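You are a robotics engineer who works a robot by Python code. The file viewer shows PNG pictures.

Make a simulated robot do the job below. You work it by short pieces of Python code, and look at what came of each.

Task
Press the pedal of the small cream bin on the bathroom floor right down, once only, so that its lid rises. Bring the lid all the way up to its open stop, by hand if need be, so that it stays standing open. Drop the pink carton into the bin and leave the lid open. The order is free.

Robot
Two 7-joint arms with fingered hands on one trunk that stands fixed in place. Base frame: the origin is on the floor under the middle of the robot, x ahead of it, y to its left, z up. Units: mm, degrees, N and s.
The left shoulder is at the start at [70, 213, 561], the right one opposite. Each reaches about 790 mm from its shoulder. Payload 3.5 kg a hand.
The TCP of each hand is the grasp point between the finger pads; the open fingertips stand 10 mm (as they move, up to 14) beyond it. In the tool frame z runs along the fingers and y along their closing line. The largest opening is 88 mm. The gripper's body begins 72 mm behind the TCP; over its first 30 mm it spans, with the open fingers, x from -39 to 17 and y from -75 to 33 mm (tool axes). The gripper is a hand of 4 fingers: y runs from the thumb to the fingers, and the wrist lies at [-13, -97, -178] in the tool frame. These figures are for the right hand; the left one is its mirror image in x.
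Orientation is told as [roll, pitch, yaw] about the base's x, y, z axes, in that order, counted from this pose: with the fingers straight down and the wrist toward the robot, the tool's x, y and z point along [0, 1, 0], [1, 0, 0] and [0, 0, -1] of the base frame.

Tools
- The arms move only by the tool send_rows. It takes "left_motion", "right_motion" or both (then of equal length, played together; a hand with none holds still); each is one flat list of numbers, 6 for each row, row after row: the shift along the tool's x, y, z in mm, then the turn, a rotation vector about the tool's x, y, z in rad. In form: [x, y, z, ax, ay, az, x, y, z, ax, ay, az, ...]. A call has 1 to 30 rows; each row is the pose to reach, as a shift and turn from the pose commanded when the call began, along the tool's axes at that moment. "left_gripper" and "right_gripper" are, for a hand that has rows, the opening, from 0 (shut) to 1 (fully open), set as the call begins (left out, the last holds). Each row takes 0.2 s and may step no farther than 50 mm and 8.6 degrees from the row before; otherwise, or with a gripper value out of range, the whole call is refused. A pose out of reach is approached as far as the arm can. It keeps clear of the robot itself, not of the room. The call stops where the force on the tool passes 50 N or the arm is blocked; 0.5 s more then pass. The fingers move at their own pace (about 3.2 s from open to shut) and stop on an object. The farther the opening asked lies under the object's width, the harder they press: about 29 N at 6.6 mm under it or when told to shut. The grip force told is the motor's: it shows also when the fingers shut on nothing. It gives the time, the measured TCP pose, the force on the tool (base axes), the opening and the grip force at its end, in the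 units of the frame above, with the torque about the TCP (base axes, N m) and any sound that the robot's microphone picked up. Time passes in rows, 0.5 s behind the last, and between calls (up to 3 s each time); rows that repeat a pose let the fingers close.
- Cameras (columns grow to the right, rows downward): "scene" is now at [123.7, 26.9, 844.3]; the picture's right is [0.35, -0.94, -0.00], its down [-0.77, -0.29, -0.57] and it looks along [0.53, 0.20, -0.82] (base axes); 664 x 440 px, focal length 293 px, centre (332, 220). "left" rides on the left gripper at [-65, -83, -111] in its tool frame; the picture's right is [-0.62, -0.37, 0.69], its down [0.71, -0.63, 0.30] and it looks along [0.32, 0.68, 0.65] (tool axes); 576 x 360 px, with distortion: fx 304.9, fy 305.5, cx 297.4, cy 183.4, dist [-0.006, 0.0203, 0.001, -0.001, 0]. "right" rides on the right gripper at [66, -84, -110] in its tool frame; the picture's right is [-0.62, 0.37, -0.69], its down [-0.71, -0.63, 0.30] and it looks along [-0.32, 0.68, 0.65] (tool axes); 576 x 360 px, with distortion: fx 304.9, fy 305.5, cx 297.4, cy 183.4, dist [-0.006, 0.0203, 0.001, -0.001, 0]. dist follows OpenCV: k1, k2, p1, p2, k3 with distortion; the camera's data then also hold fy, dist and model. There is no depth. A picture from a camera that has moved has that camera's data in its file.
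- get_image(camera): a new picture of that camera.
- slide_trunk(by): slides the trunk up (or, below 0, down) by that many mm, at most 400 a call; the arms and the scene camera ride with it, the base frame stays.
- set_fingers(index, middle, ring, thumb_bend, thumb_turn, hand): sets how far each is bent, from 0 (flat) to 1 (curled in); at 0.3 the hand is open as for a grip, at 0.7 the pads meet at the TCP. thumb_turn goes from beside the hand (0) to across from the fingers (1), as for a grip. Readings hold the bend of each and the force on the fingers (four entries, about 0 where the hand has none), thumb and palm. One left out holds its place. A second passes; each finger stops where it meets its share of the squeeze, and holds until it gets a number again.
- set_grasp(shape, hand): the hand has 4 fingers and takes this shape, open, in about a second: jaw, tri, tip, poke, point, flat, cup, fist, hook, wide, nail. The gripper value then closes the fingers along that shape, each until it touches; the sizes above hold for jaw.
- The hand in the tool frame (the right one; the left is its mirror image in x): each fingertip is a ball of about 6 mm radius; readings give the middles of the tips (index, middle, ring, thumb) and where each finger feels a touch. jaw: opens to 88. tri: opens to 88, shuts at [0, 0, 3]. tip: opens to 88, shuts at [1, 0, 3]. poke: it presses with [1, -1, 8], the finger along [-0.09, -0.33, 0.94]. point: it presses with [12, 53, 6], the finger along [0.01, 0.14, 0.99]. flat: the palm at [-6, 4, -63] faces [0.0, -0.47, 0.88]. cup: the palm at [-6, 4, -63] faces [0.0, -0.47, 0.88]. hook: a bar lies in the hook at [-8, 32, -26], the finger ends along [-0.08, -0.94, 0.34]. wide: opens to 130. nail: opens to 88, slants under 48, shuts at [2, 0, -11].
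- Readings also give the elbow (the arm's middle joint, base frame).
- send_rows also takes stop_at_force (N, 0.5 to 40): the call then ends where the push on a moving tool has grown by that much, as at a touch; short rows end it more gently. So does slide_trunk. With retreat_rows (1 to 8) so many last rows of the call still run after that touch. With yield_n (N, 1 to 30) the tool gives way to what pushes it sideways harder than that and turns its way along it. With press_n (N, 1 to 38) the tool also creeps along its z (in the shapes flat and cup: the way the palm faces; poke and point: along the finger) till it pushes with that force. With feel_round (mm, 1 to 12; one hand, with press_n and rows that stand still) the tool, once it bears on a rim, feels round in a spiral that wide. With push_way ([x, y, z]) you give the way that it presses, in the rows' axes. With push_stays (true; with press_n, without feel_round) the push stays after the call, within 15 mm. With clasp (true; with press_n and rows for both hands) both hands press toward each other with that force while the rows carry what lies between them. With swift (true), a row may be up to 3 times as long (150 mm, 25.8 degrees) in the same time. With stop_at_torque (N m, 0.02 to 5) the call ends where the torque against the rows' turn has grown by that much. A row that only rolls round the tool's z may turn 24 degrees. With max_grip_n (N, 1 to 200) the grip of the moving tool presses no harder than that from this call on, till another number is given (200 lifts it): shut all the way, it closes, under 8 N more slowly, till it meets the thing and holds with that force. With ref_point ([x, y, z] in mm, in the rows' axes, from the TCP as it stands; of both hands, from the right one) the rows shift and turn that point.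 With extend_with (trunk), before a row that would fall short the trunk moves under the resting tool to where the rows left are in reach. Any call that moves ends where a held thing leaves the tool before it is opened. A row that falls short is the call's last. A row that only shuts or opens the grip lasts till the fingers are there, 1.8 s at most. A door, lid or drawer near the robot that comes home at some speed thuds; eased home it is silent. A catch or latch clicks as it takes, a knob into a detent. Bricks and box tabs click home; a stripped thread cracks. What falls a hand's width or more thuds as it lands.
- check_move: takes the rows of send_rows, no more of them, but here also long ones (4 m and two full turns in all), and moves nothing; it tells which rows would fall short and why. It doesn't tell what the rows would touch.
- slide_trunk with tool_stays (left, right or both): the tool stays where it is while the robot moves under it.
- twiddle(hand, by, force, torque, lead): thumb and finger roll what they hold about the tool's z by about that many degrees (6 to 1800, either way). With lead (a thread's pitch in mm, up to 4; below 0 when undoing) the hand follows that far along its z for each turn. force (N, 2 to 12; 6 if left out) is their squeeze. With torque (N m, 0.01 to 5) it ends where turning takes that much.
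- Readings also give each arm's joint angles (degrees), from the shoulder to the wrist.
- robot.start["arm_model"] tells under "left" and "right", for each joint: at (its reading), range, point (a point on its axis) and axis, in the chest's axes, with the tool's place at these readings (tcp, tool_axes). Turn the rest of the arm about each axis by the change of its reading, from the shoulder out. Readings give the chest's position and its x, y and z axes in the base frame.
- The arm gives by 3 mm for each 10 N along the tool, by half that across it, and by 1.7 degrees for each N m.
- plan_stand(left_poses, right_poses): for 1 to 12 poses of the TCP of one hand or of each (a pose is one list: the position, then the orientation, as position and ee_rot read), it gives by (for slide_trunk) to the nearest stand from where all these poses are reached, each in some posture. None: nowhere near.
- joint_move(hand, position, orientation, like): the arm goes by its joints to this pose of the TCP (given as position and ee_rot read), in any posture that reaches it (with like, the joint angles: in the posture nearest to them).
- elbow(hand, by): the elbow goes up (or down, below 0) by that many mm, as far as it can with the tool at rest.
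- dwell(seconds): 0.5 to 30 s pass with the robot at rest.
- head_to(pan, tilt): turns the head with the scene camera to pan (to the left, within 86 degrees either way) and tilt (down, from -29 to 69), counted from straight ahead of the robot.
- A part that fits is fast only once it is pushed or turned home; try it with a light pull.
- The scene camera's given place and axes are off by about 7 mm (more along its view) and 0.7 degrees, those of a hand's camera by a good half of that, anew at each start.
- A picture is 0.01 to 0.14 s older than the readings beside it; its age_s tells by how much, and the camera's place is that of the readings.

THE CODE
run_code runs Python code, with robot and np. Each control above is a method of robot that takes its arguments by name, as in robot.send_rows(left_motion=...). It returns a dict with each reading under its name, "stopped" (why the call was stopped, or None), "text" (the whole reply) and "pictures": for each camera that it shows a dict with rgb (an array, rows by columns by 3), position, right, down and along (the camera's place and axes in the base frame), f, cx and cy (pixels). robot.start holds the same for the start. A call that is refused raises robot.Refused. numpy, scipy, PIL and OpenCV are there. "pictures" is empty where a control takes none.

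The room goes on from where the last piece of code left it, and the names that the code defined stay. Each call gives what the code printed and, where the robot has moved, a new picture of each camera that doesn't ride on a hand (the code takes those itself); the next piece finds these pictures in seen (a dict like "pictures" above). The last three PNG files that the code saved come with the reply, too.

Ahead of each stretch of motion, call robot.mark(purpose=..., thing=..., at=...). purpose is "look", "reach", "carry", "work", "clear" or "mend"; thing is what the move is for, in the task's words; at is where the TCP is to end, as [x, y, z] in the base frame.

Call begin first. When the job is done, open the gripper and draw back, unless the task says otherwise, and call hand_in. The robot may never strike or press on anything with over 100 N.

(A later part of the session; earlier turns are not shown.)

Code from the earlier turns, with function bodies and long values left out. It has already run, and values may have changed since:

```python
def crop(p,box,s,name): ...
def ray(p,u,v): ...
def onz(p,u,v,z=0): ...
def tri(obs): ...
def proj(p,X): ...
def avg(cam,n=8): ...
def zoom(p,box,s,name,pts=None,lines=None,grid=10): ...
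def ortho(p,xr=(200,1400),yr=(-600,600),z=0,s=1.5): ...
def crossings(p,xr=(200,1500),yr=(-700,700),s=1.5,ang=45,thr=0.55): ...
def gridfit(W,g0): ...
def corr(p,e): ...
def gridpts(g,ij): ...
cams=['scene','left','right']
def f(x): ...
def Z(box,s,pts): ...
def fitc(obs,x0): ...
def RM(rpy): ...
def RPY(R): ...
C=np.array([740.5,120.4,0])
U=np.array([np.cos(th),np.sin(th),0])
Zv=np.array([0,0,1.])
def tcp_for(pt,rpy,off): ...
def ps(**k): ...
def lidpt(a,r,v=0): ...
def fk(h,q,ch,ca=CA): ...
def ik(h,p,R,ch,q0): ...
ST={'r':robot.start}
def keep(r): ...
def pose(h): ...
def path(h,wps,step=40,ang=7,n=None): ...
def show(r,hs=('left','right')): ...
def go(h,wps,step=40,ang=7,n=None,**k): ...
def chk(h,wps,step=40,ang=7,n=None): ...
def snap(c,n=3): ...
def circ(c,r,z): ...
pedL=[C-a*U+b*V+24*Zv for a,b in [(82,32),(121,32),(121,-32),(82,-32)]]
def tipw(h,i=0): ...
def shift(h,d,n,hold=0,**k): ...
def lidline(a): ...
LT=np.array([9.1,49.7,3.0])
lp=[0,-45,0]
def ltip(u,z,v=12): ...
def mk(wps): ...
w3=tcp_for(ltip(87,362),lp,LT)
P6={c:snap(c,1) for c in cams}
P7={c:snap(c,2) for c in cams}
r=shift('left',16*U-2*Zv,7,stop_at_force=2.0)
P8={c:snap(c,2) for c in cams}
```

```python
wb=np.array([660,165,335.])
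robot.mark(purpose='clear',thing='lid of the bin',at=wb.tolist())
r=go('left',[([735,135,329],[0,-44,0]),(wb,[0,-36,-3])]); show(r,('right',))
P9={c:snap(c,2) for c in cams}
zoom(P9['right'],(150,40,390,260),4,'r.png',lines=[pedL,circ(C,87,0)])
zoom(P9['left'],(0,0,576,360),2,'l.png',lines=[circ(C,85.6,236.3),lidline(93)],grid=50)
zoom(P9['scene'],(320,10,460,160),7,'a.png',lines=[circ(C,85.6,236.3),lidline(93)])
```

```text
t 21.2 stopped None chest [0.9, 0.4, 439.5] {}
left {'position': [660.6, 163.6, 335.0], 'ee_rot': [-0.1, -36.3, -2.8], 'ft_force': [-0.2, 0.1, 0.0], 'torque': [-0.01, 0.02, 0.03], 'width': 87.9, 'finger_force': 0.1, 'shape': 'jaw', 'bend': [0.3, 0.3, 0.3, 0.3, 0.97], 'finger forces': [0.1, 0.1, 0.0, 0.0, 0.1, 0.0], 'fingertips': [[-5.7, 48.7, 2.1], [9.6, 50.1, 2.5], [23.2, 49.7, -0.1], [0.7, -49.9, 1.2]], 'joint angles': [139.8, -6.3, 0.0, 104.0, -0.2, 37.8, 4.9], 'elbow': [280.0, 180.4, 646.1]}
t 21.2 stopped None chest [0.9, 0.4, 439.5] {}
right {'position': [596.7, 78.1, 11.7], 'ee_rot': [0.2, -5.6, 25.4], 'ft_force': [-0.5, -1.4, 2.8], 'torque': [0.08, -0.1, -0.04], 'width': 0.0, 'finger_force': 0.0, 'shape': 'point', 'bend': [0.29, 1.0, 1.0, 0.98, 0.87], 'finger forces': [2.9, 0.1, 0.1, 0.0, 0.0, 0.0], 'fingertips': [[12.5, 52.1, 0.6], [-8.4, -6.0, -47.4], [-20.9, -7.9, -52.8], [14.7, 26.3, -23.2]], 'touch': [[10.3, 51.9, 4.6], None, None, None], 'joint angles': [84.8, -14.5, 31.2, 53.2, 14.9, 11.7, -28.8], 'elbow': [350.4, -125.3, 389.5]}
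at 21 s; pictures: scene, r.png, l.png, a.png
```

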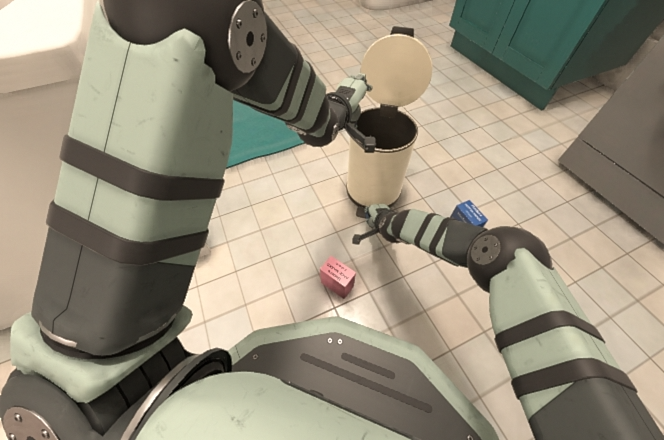

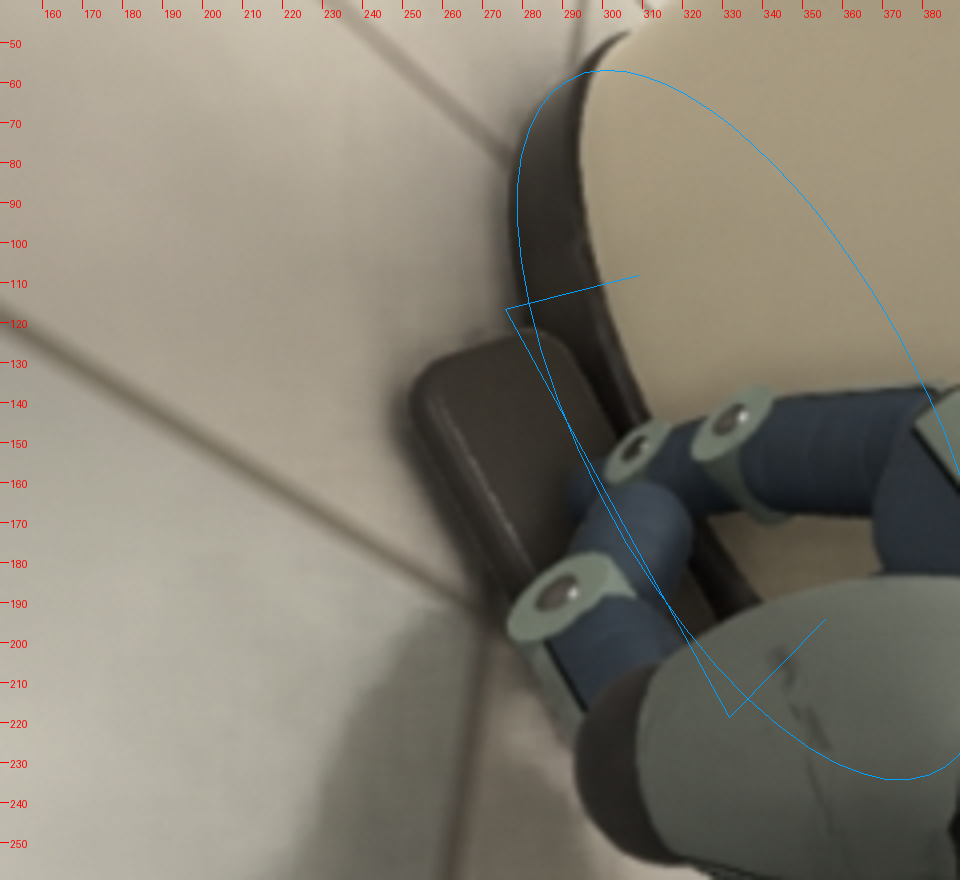

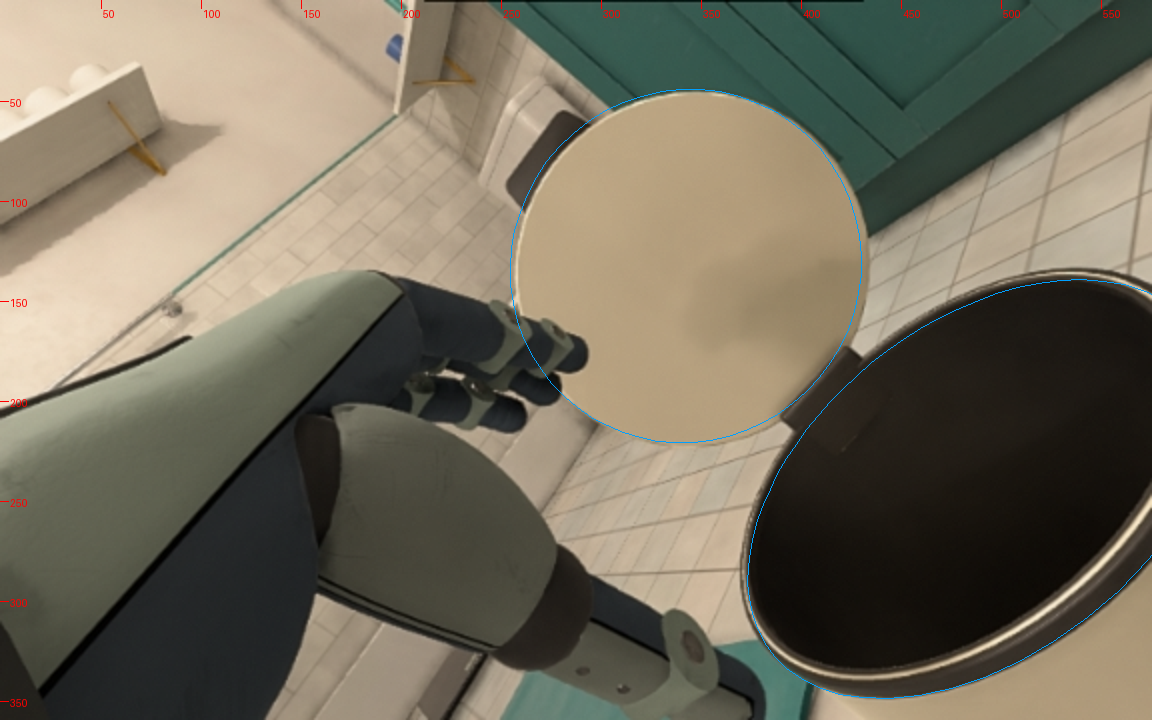

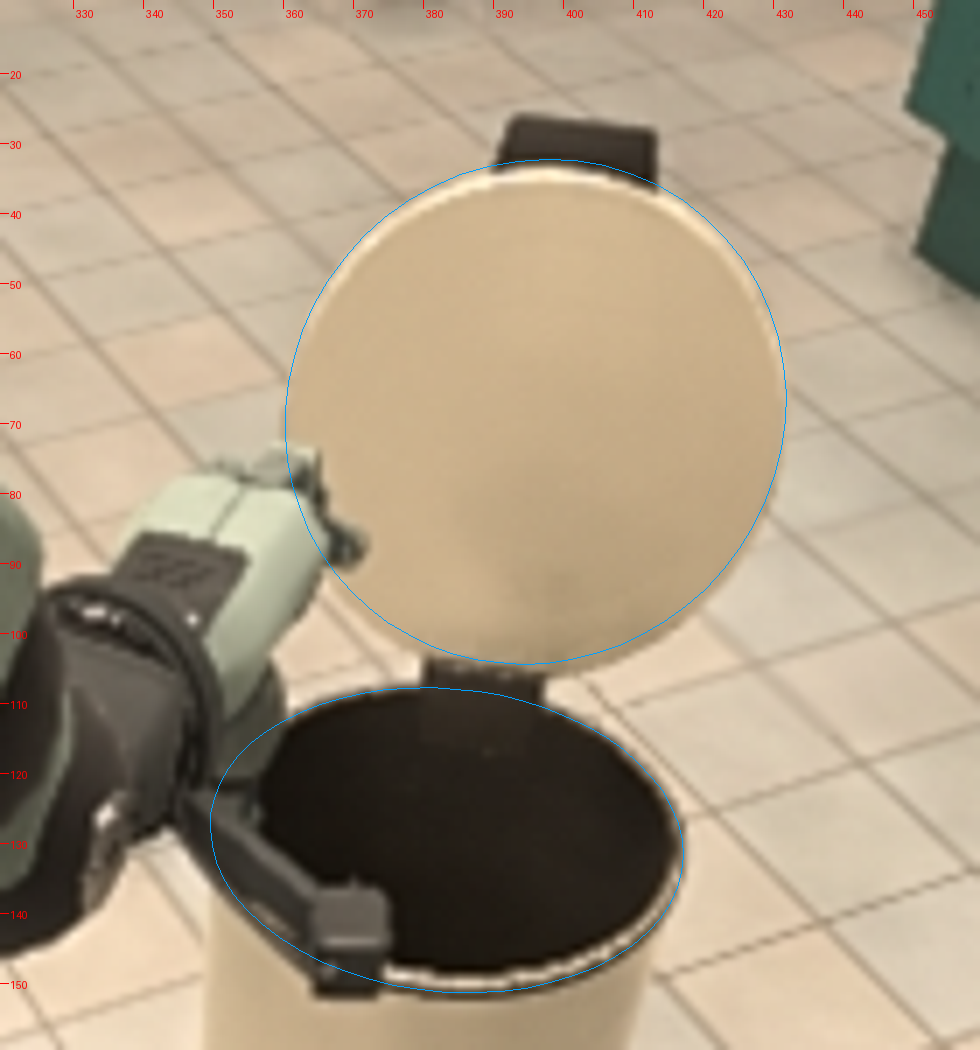

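```python
p0,Q0=pose('right'); rp0=ST['r']['right_ee_rot']
park=np.array([530,-190,260.])
rows,W=path('right',[(p0+[0,0,30],rp0),([575,25,90],[0,-5,22]),(park,[0,-5,5])],step=38)
rows=np.vstack([[np.r_[np.array([0,0,z])@Q0,0,0,0] for z in (4,10,17,26)],rows[W[:,2]>p0[2]+36]])
print((rows[:,:3]@Q0.T+p0))
t=robot.check_move(right_motion=rows.ravel().tolist())['text']; print(t)
if t.startswith('every row'):
    robot.mark(purpose='clear',thing='pedal of the small cream bin',at=park.tolist())
    r=keep(robot.send_rows(right_motion=rows.ravel().tolist())); show(r)
    PA={c:snap(c,2) for c in cams}
    zoom(PA['scene'],(300,10,470,310),4,'a.png',lines=[circ(C,85.6,236.3),lidline(93),pedL])
    gc=np.array([397.5,118.5,0]); gy=[0,0,-17]
    g=gc+55*Zv-RM(gy)@[4,0,0]
    print(g,chk('left',[([520,165,270],[0,-15,-10]),(g+95*Zv,gy),(g,gy)]))
```

```text
[[ 596.7   78.1   15.7]
 [ 596.7   78.1   21.7]
 [ 596.7   78.1   28.7]
 [ 596.7   78.1   37.7]
 [ 595.8   76.1   50. ]
 [ 586.    53.9   70.5]
 [ 574.7   23.9   90.9]
 [ 567.3   -1.1  112.3]
 [ 560.2  -26.5  133.5]
 [ 553.5  -52.1  154.6]
 [ 547.3  -78.1  175.6]
 [ 541.7 -104.5  196.3]
 [ 537.  -131.3  216.9]
 [ 533.3 -156.7  235.9]
 [ 531.3 -175.1  249.3]
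 [ 530.3 -186.3  257.3]
 [ 530.  -190.   260. ]]
every row is in reach
right fingertips at the last pose, as now bent (base frame): [[579.0, -172.0, 262.0], [519.0, -198.0, 306.0], [518.0, -211.0, 311.0], [551.0, -172.0, 284.0]]
t 25.5 stopped None chest [0.9, -0.0, 439.2] {}
left {'position': [660.7, 163.3, 334.9], 'ee_rot': [0.0, -36.2, -2.8], 'ft_force': [0.2, 0.0, -0.4], 'torque': [-0.03, 0.04, 0.02], 'width': 87.9, 'finger_force': 0.0, 'shape': 'jaw', 'bend': [0.3, 0.3, 0.3, 0.3, 0.97], 'finger forces': [0.0, 0.0, 0.0, 0.0, 0.0, 0.0], 'fingertips': [[-5.7, 48.7, 2.1], [9.6, 50.1, 2.5], [23.2, 49.7, -0.1], [0.7, -49.9, 1.2]], 'joint angles': [139.8, -6.3, 0.0, 104.0, -0.2, 37.7, 4.9], 'elbow': [280.0, 180.4, 646.1]}
right {'position': [529.7, -186.8, 260.0], 'ee_rot': [-0.2, -4.9, 5.0], 'ft_force': [0.8, 0.3, -0.6], 'torque': [-0.02, 0.01, -0.01], 'width': 80.6, 'finger_force': 0.1, 'shape': 'point', 'bend': [0.3, 1.0, 1.0, 0.98, 0.87], 'finger forces': [0.0, 0.0, 0.0, 0.1, 0.1, 0.0], 'fingertips': [[11.1, 52.1, -0.5], [-8.4, -6.0, -47.4], [-20.9, -7.9, -52.8], [14.7, 26.3, -23.2]], 'joint angles': [141.0, 28.4, 27.5, 118.5, 29.7, 15.6, -18.2], 'elbow': [257.4, -339.9, 629.9]}
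[396.3 114.7  55. ] every row is in reach
left fingertips at the last pose, as now bent (base frame): [[441.0, 97.0, 55.0], [446.0, 110.0, 54.0], [450.0, 123.0, 57.0], [348.0, 130.0, 56.0]]
at 26 s; pictures: scene, a.png
```

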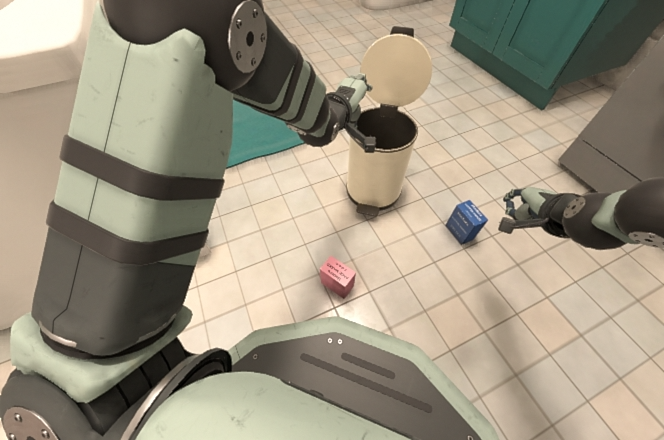

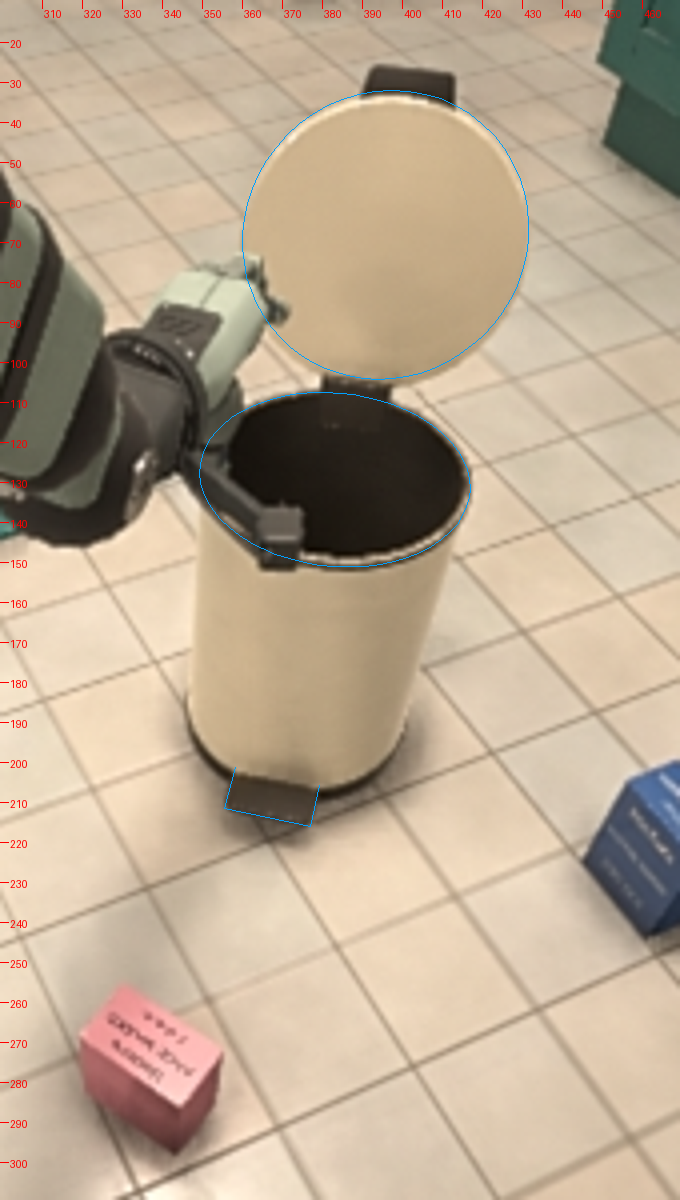

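```python
robot.mark(purpose='reach',thing='pink carton',at=(g+70*Zv).round().tolist())
r=go('left',[([520,160,270],[0,-15,-10]),(g+70*Zv,gy)])
PB={c:snap(c,2) for c in cams}
ca=RM(gy)[:,0]; cb=RM(gy)[:,1]
def rect(z): return [gc+a*36.5*ca+b*22*cb+z*Zv for a,b in [(1,1),(1,-1),(-1,-1),(-1,1),(1,1)]]
zoom(PB['left'],(0,0,576,360),2,'l.png',lines=[rect(0),rect(81)],grid=50)
zoom(PB['right'],(0,0,576,360),2,'r.png',grid=50)
```

```text
t 28.5 stopped None chest [0.7, -0.1, 438.9] {}
left {'position': [395.1, 115.4, 127.9], 'ee_rot': [-0.1, -0.3, -16.9], 'ft_force': [0.4, 0.0, 0.1], 'torque': [-0.03, 0.02, 0.0], 'width': 87.9, 'finger_force': 0.0, 'shape': 'jaw', 'bend': [0.3, 0.3, 0.3, 0.3, 0.97], 'finger forces': [0.1, 0.1, 0.0, 0.0, 0.1, 0.1], 'fingertips': [[-5.7, 48.7, 2.1], [9.6, 50.1, 2.5], [23.2, 49.7, -0.1], [0.7, -49.9, 1.2]], 'joint angles': [129.4, -10.7, 7.2, 135.7, -4.8, 44.4, -5.8], 'elbow': [314.3, 151.4, 601.8]}
at 29 s; pictures: scene, l.png, r.png
```

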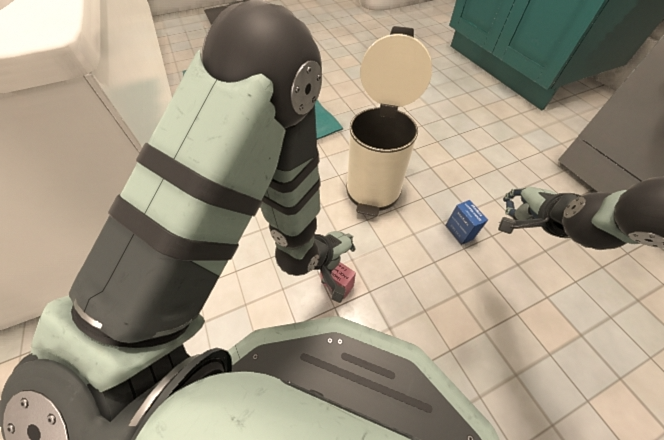

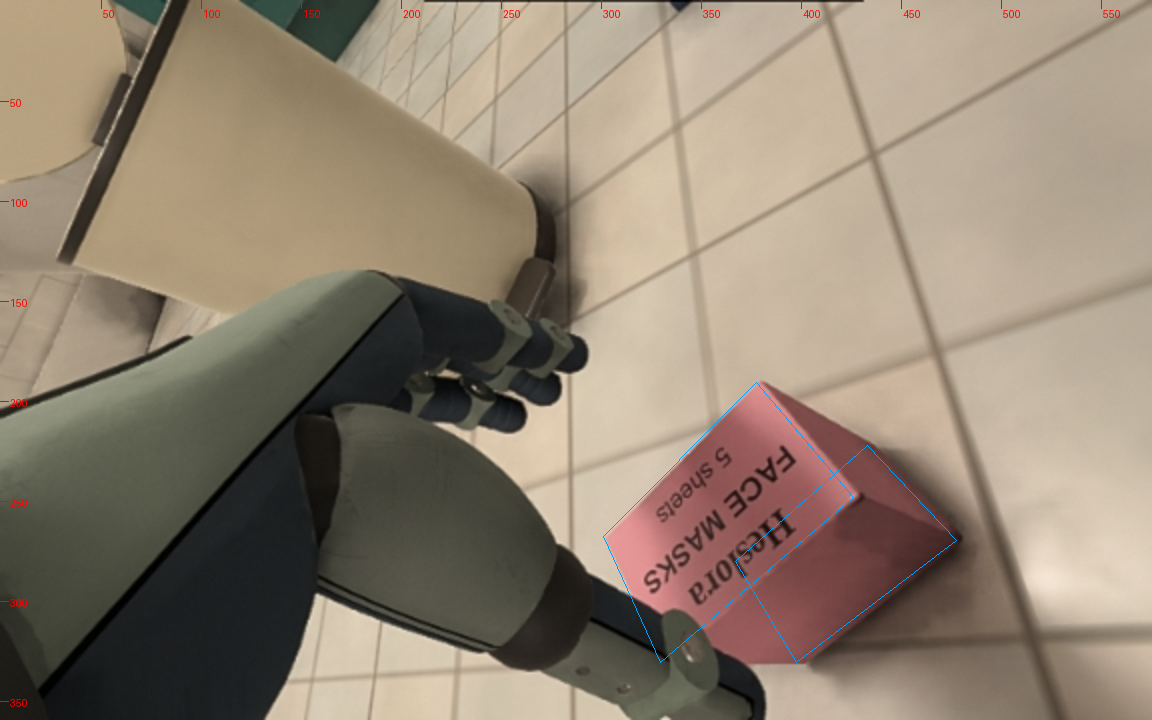

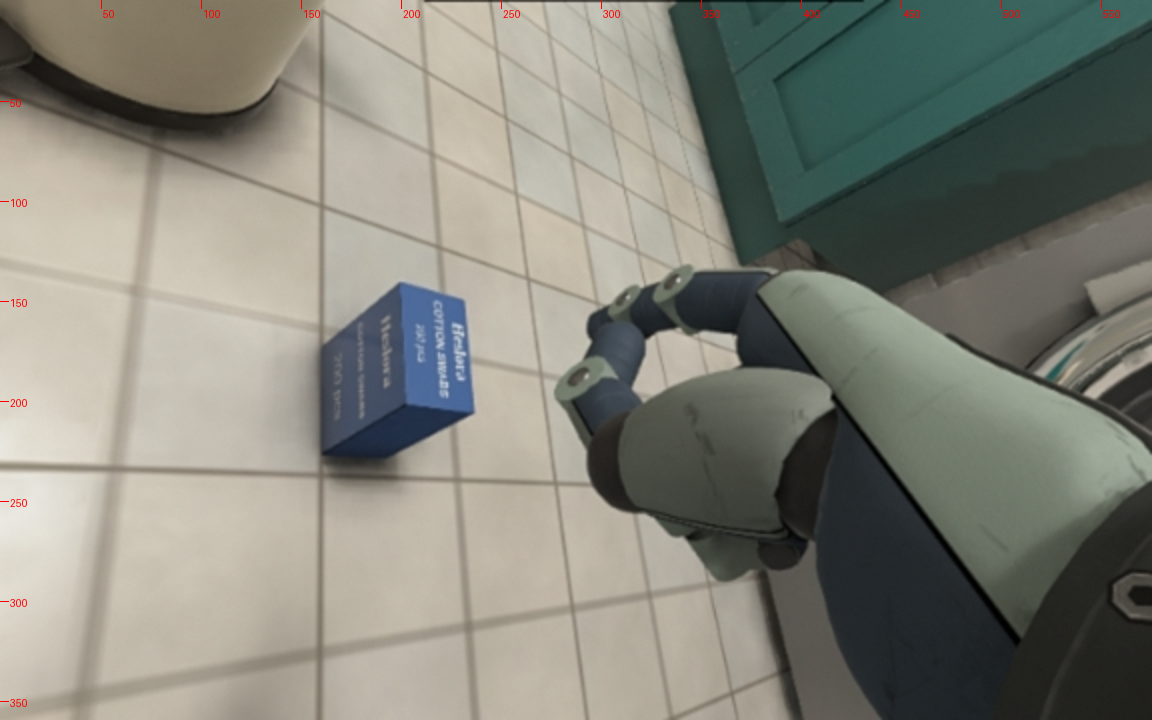

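```python
g=g+[-0.7,0,-1]
robot.mark(purpose='reach',thing='pink carton',at=g.round().tolist())
r=go('left',[(g,gy)],n=5,left_gripper=0.82)
r=keep(robot.send_rows(left_motion=[0]*6,left_gripper=0.0,max_grip_n=10)); show(r,('left',))
PC={c:snap(c,1) for c in cams}
zoom(PC['left'],(0,0,576,360),2,'l.png',lines=[rect(0),rect(81)],grid=50)
```

```text
t 30.0 stopped None chest [0.8, -0.1, 439.8] {}
left {'position': [395.6, 115.9, 53.6], 'ee_rot': [0.1, 0.6, -17.5], 'ft_force': [0.3, 0.1, 0.2], 'torque': [0.02, 0.0, 0.0], 'width': 72.7, 'finger_force': 0.1, 'shape': 'jaw', 'bend': [0.37, 0.37, 0.37, 0.37, 0.98], 'finger forces': [0.1, 0.0, 0.0, 0.1, 0.1, 0.0], 'fingertips': [[-5.0, 42.1, 3.2], [9.1, 41.1, 2.7], [23.1, 42.9, -0.1], [0.1, -41.8, 3.3]], 'joint angles': [112.5, -8.1, 6.7, 125.8, -2.8, 49.8, -10.0], 'elbow': [349.5, 169.0, 523.9]}
t 32.1 stopped None chest [0.8, -0.1, 439.8] {'left_mean force': [-0.01, -0.01, 0.13], 'right_mean force': [0.08, 0.12, -0.08]}
left {'position': [395.6, 115.8, 53.7], 'ee_rot': [0.1, 0.6, -17.5], 'ft_force': [0.3, -0.4, -0.1], 'mean force': [-0.01, -0.01, 0.13], 'torque': [-0.03, 0.02, -0.01], 'width': 38.5, 'finger_force': 10.5, 'shape': 'jaw', 'bend': [0.54, 0.55, 0.55, 0.52, 1.0], 'finger forces': [5.4, 2.4, 2.0, 0.0, 9.8, 0.1], 'fingertips': [[-5.0, 22.4, 2.2], [9.1, 23.6, 2.9], [22.5, 22.5, 0.1], [-1.2, -28.5, 2.8]], 'touch': [[-5.2, 20.5, 2.4], [8.7, 19.3, 2.9], [23.8, 18.1, 0.5], [-0.2, -25.4, 2.3]], 'joint angles': [112.5, -8.1, 6.7, 125.8, -2.8, 49.8, -10.0], 'elbow': [349.5, 169.0, 523.9]}
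at 32 s; pictures: scene, l.png
```

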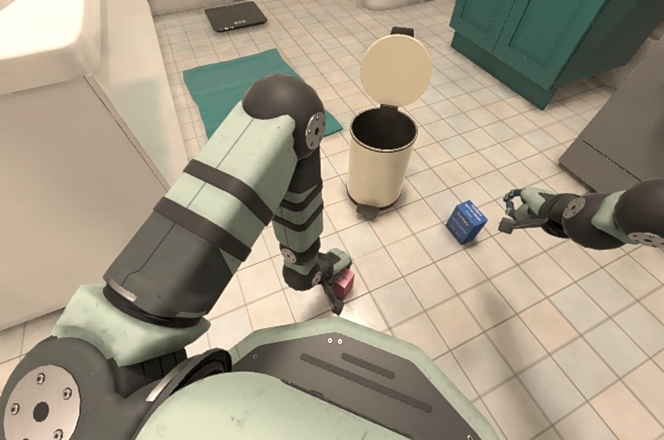

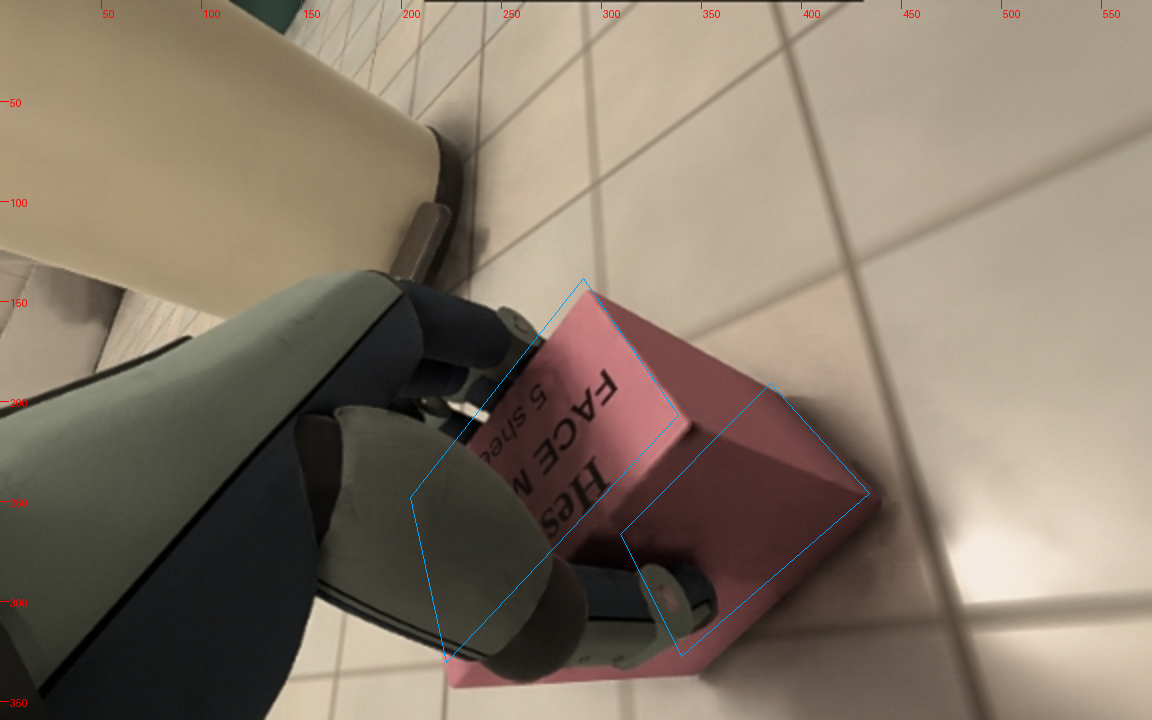

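```python
dp=np.array([731,117,288.]); dr=[0,-20,-6]
wps=[([402,116,110],gy),([480,125,240],[0,-8,-13]),([590,125,332],[0,-15,-9]),([700,119,338],dr),(dp,dr)]
t=chk('left',wps); print(t)
if t.startswith('every row'):
    robot.mark(purpose='carry',thing='pink carton',at=dp.tolist())
    r=go('left',wps)
    PD={c:snap(c,2) for c in cams}
    zoom(PD['left'],(0,0,576,360),2,'l.png',lines=[circ(C,80,244)],grid=50)
    zoom(PD['scene'],(300,10,470,230),5,'a.png',lines=[circ(C,85.6,236.3),lidline(93)])
```

```text
every row is in reach
left fingertips at the last pose, as now bent (base frame): [[752.0, 112.0, 294.0], [753.0, 126.0, 294.0], [754.0, 140.0, 297.0], [704.0, 121.0, 276.0]]
t 36.4 stopped None chest [1.0, -0.0, 439.8] {}
left {'position': [729.7, 119.4, 290.1], 'ee_rot': [0.0, -20.5, -5.5], 'ft_force': [-0.1, -0.2, -0.4], 'torque': [-0.01, 0.01, 0.01], 'width': 38.0, 'finger_force': 10.1, 'shape': 'jaw', 'bend': [0.54, 0.55, 0.55, 0.52, 1.0], 'finger forces': [5.2, 2.5, 2.1, 0.0, 9.9, 0.0], 'fingertips': [[-5.0, 22.4, 2.2], [9.1, 23.6, 2.9], [22.5, 23.3, 0.7], [0.1, -29.1, 2.6]], 'touch': [[-4.9, 18.4, 3.5], [8.9, 19.4, 2.6], [23.1, 18.8, 1.0], [-0.3, -24.9, 3.1]], 'joint angles': [124.2, -5.3, 6.2, 71.6, 3.2, 5.3, -0.3], 'elbow': [327.6, 186.9, 581.6]}
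at 36 s; pictures: scene, l.png, a.png
```

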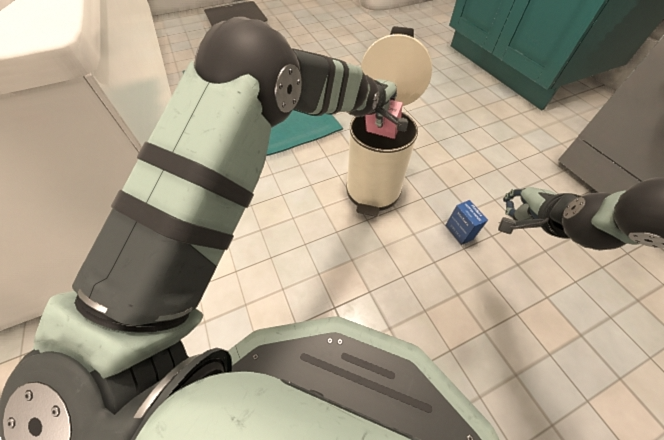

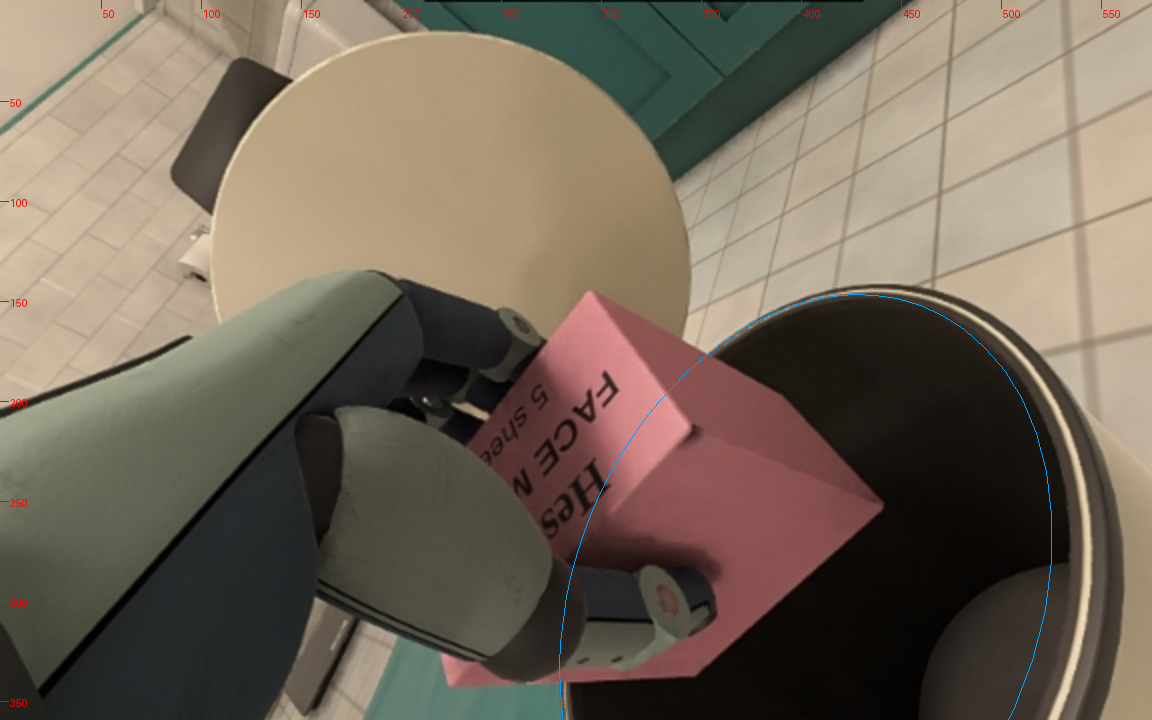

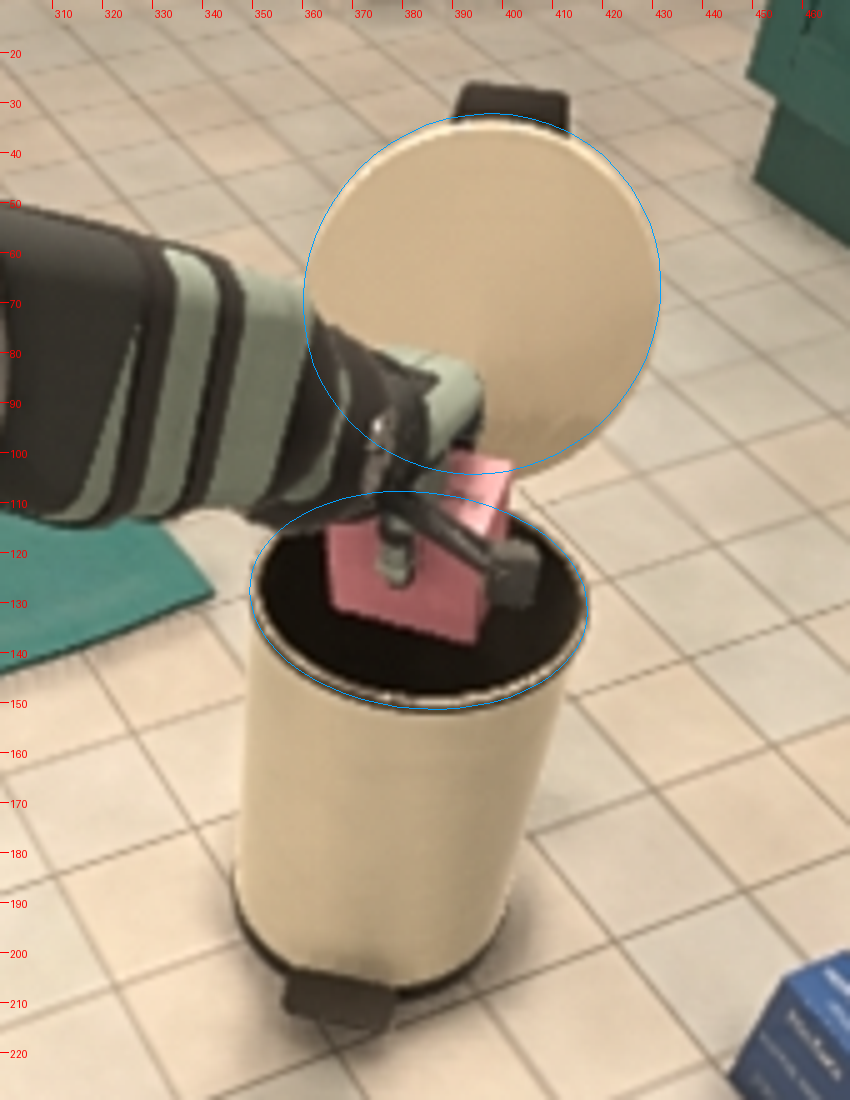

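```python
robot.mark(purpose='clear',thing='pink carton',at=dp.tolist())
r=keep(robot.send_rows(left_motion=[0]*6,left_gripper=0.9)); show(r,('left',)); print([l for l in r['text'].splitlines() if 'sound' in l or 'thud' in l])
PE={c:snap(c,2) for c in cams}
zoom(PE['left'],(0,0,576,360),2,'l.png',grid=50)
```

```text
t 38.1 stopped None chest [1.0, -0.0, 439.8] {'left_mean force': [-0.07, 0.12, -0.05], 'right_mean force': [-0.11, 0.14, 0.0]}
left {'position': [729.7, 119.3, 290.5], 'ee_rot': [0.0, -20.5, -5.5], 'ft_force': [0.0, -0.4, -0.1], 'mean force': [-0.07, 0.12, -0.05], 'torque': [0.01, -0.01, -0.01], 'width': 79.5, 'finger_force': 0.0, 'shape': 'jaw', 'bend': [0.33, 0.34, 0.34, 0.34, 0.98], 'finger forces': [0.0, 0.0, 0.1, 0.1, 0.1, 0.0], 'fingertips': [[-4.8, 45.8, 4.3], [9.2, 43.9, 2.7], [22.7, 45.7, 0.1], [0.3, -46.8, 2.6]], 'joint angles': [124.2, -5.3, 6.2, 71.7, 3.2, 5.3, -0.3], 'elbow': [327.9, 182.9, 581.7]}
[]
at 38 s; pictures: scene, l.png
```

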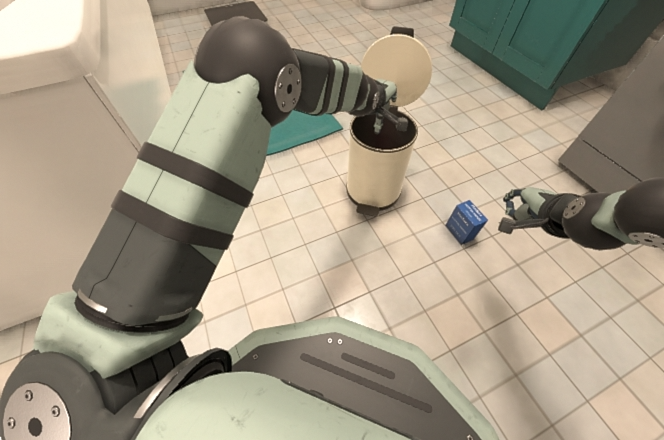

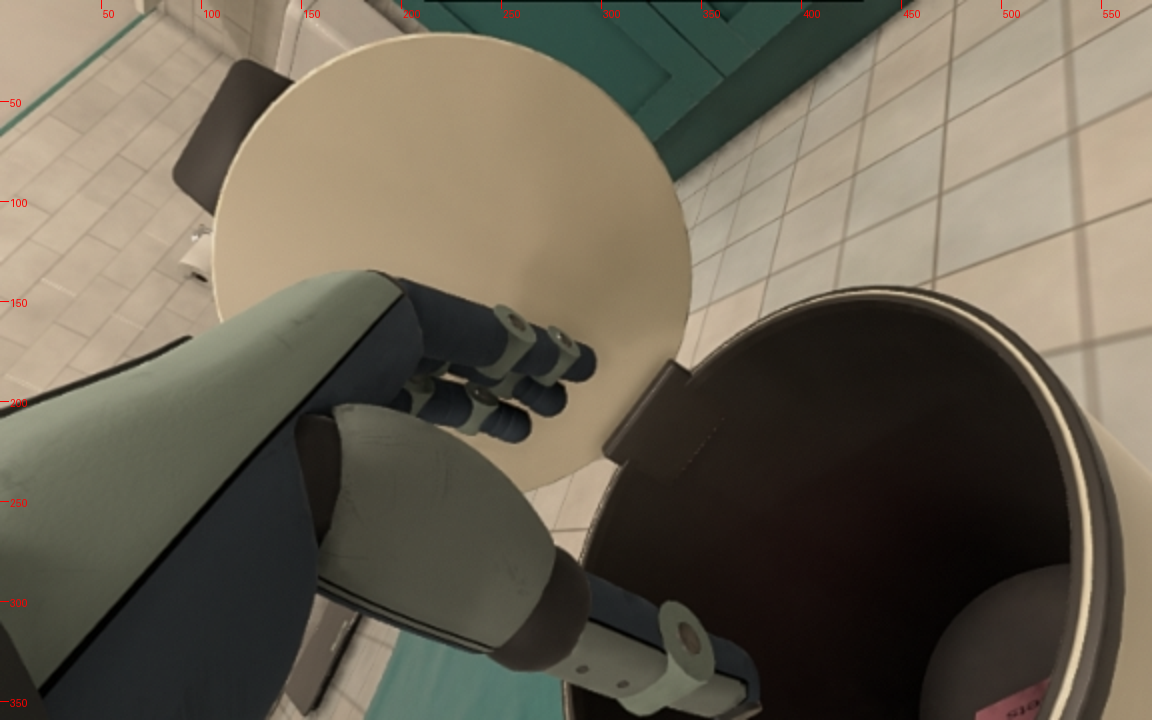

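```python
end=np.array([550,235,360.])
wps=[([690,135,330],[0,-17,-4]),(end,[0,-6,0])]
t=chk('left',wps); print(t)
if t.startswith('every row'):
    robot.mark(purpose='clear',thing='small cream bin',at=end.tolist())
    r=go('left',wps,left_gripper=1.0)
    PF={c:snap(c,2) for c in cams}
    zoom(PF['left'],(0,0,576,360),2,'l.png',lines=[circ(C,85.6,236.3),lidline(93)],grid=50)
    zoom(PF['scene'],(300,10,500,260),4,'a.png',lines=[circ(C,85.6,236.3),lidline(93),pedL])
```

```text
every row is in reach
left fingertips at the last pose, as now bent (base frame): [[596.0, 230.0, 359.0], [596.0, 244.0, 360.0], [596.0, 258.0, 363.0], [505.0, 236.0, 352.0]]
t 40.3 stopped None chest [0.7, 0.1, 439.8] {}
left {'position': [552.1, 235.8, 359.0], 'ee_rot': [0.1, -5.7, -0.3], 'ft_force': [0.0, 0.6, -0.3], 'torque': [0.02, 0.02, 0.05], 'width': 82.0, 'finger_force': 0.1, 'shape': 'jaw', 'bend': [0.31, 0.3, 0.3, 0.33, 0.97], 'finger forces': [0.1, 0.1, 0.0, 0.1, 0.0, 0.0], 'fingertips': [[-5.5, 49.6, 1.7], [10.4, 50.3, 2.6], [23.6, 50.7, 0.2], [-0.1, -50.6, 1.0]], 'joint angles': [159.5, 6.5, -2.1, 111.9, 0.9, -4.6, -7.1], 'elbow': [198.5, 244.5, 704.8]}
at 44 s; pictures: scene, l.png, a.png
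```

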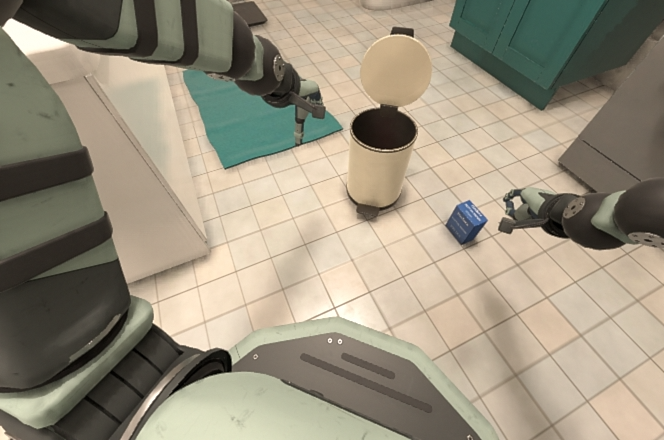

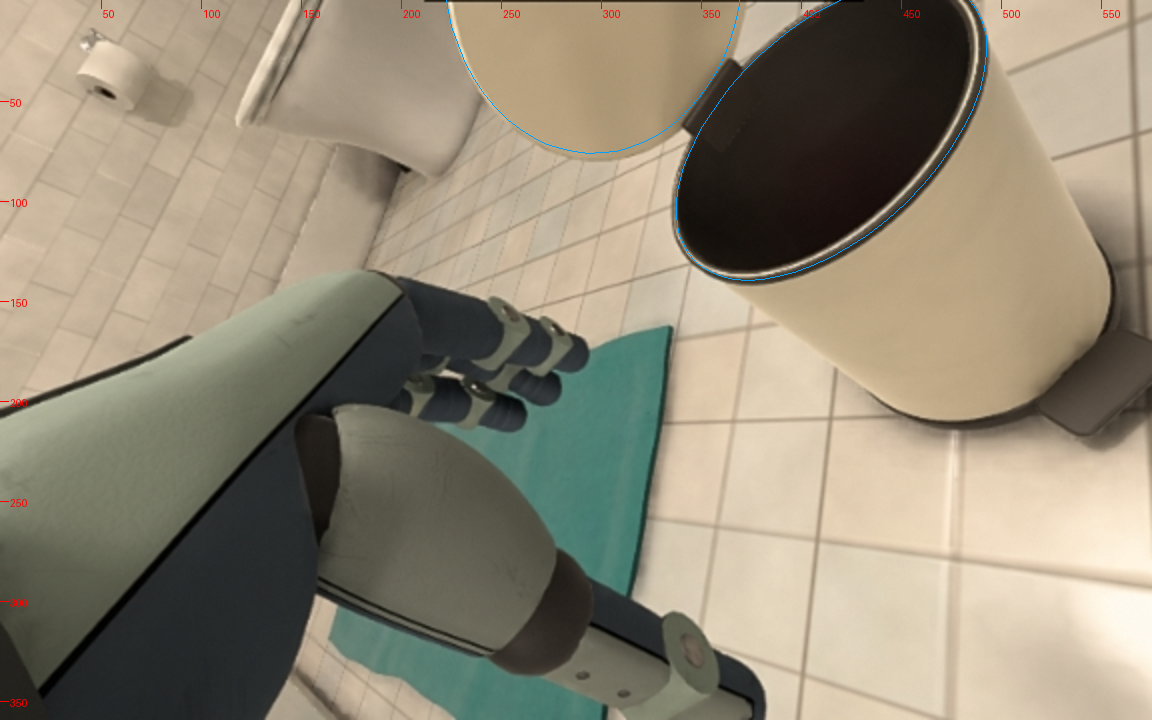

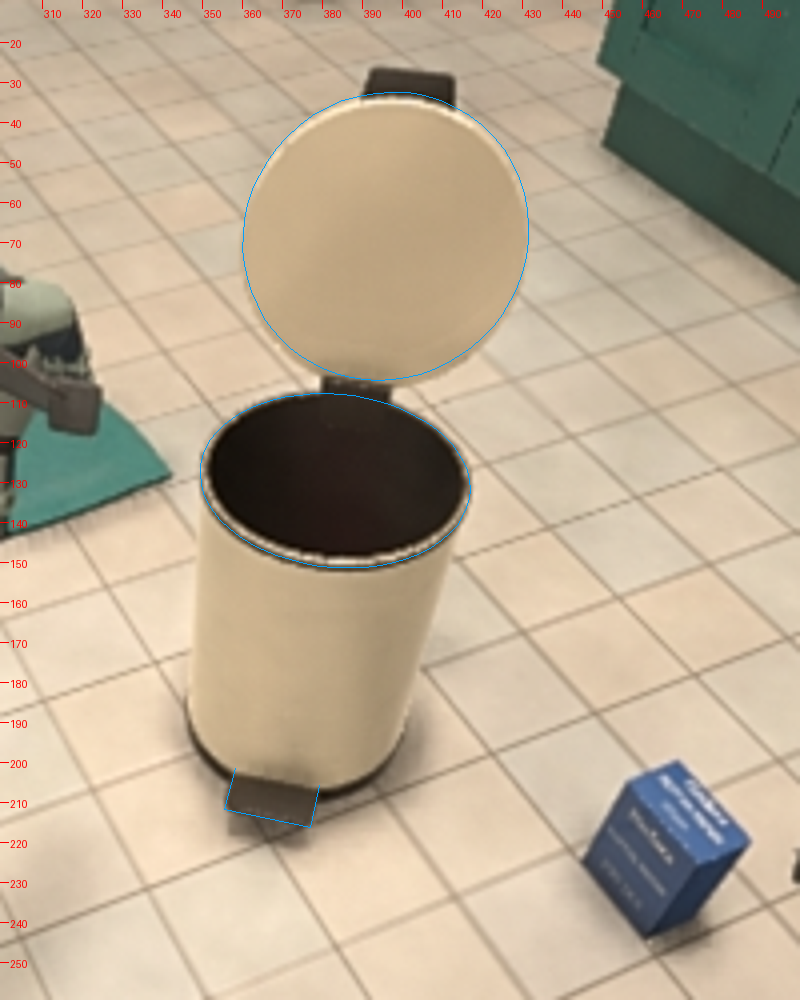

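```python
robot.mark(purpose='clear',thing='pedal of the small cream bin',at=pose('right')[0].round().tolist())
r=keep(robot.set_grasp(shape='jaw',hand='right')); show(r)
```

```text
t 45.3 stopped None chest [0.7, 0.1, 439.8] {}
left {'position': [552.3, 235.7, 359.1], 'ee_rot': [0.1, -5.6, -0.3], 'ft_force': [0.1, 0.0, 0.1], 'torque': [0.02, 0.01, -0.01], 'width': 82.0, 'finger_force': 0.1, 'shape': 'jaw', 'bend': [0.31, 0.3, 0.3, 0.33, 0.97], 'finger forces': [0.0, 0.1, 0.0, 0.0, 0.0, 0.1], 'fingertips': [[-5.5, 49.6, 1.7], [10.4, 50.3, 2.6], [23.6, 50.7, 0.2], [-0.1, -50.6, 1.0]], 'joint angles': [159.4, 6.4, -2.0, 111.8, 0.9, -4.7, -7.0], 'elbow': [198.5, 244.5, 704.8]}
right {'position': [529.7, -186.6, 260.0], 'ee_rot': [-0.2, -4.9, 5.0], 'ft_force': [-0.2, 0.6, 0.5], 'torque': [-0.02, -0.02, 0.01], 'width': 78.6, 'finger_force': 0.0, 'shape': 'jaw', 'bend': [0.3, 0.36, 0.36, 0.34, 0.96], 'finger forces': [0.0, 0.0, 0.0, 0.1, 0.0, 0.0], 'fingertips': [[6.1, 49.6, 2.3], [-8.7, 42.7, 3.4], [-23.3, 44.5, 0.4], [0.9, -45.6, 2.8]], 'joint angles': [140.8, 28.4, 27.5, 118.5, 29.7, 15.6, -18.2], 'elbow': [256.5, -341.8, 632.8]}
at 46 s; pictures: scene
```

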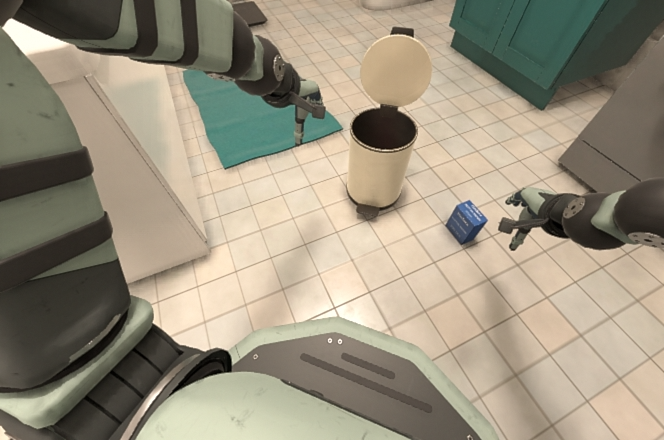

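Request:
hand_in()

```text
Handed in.
```

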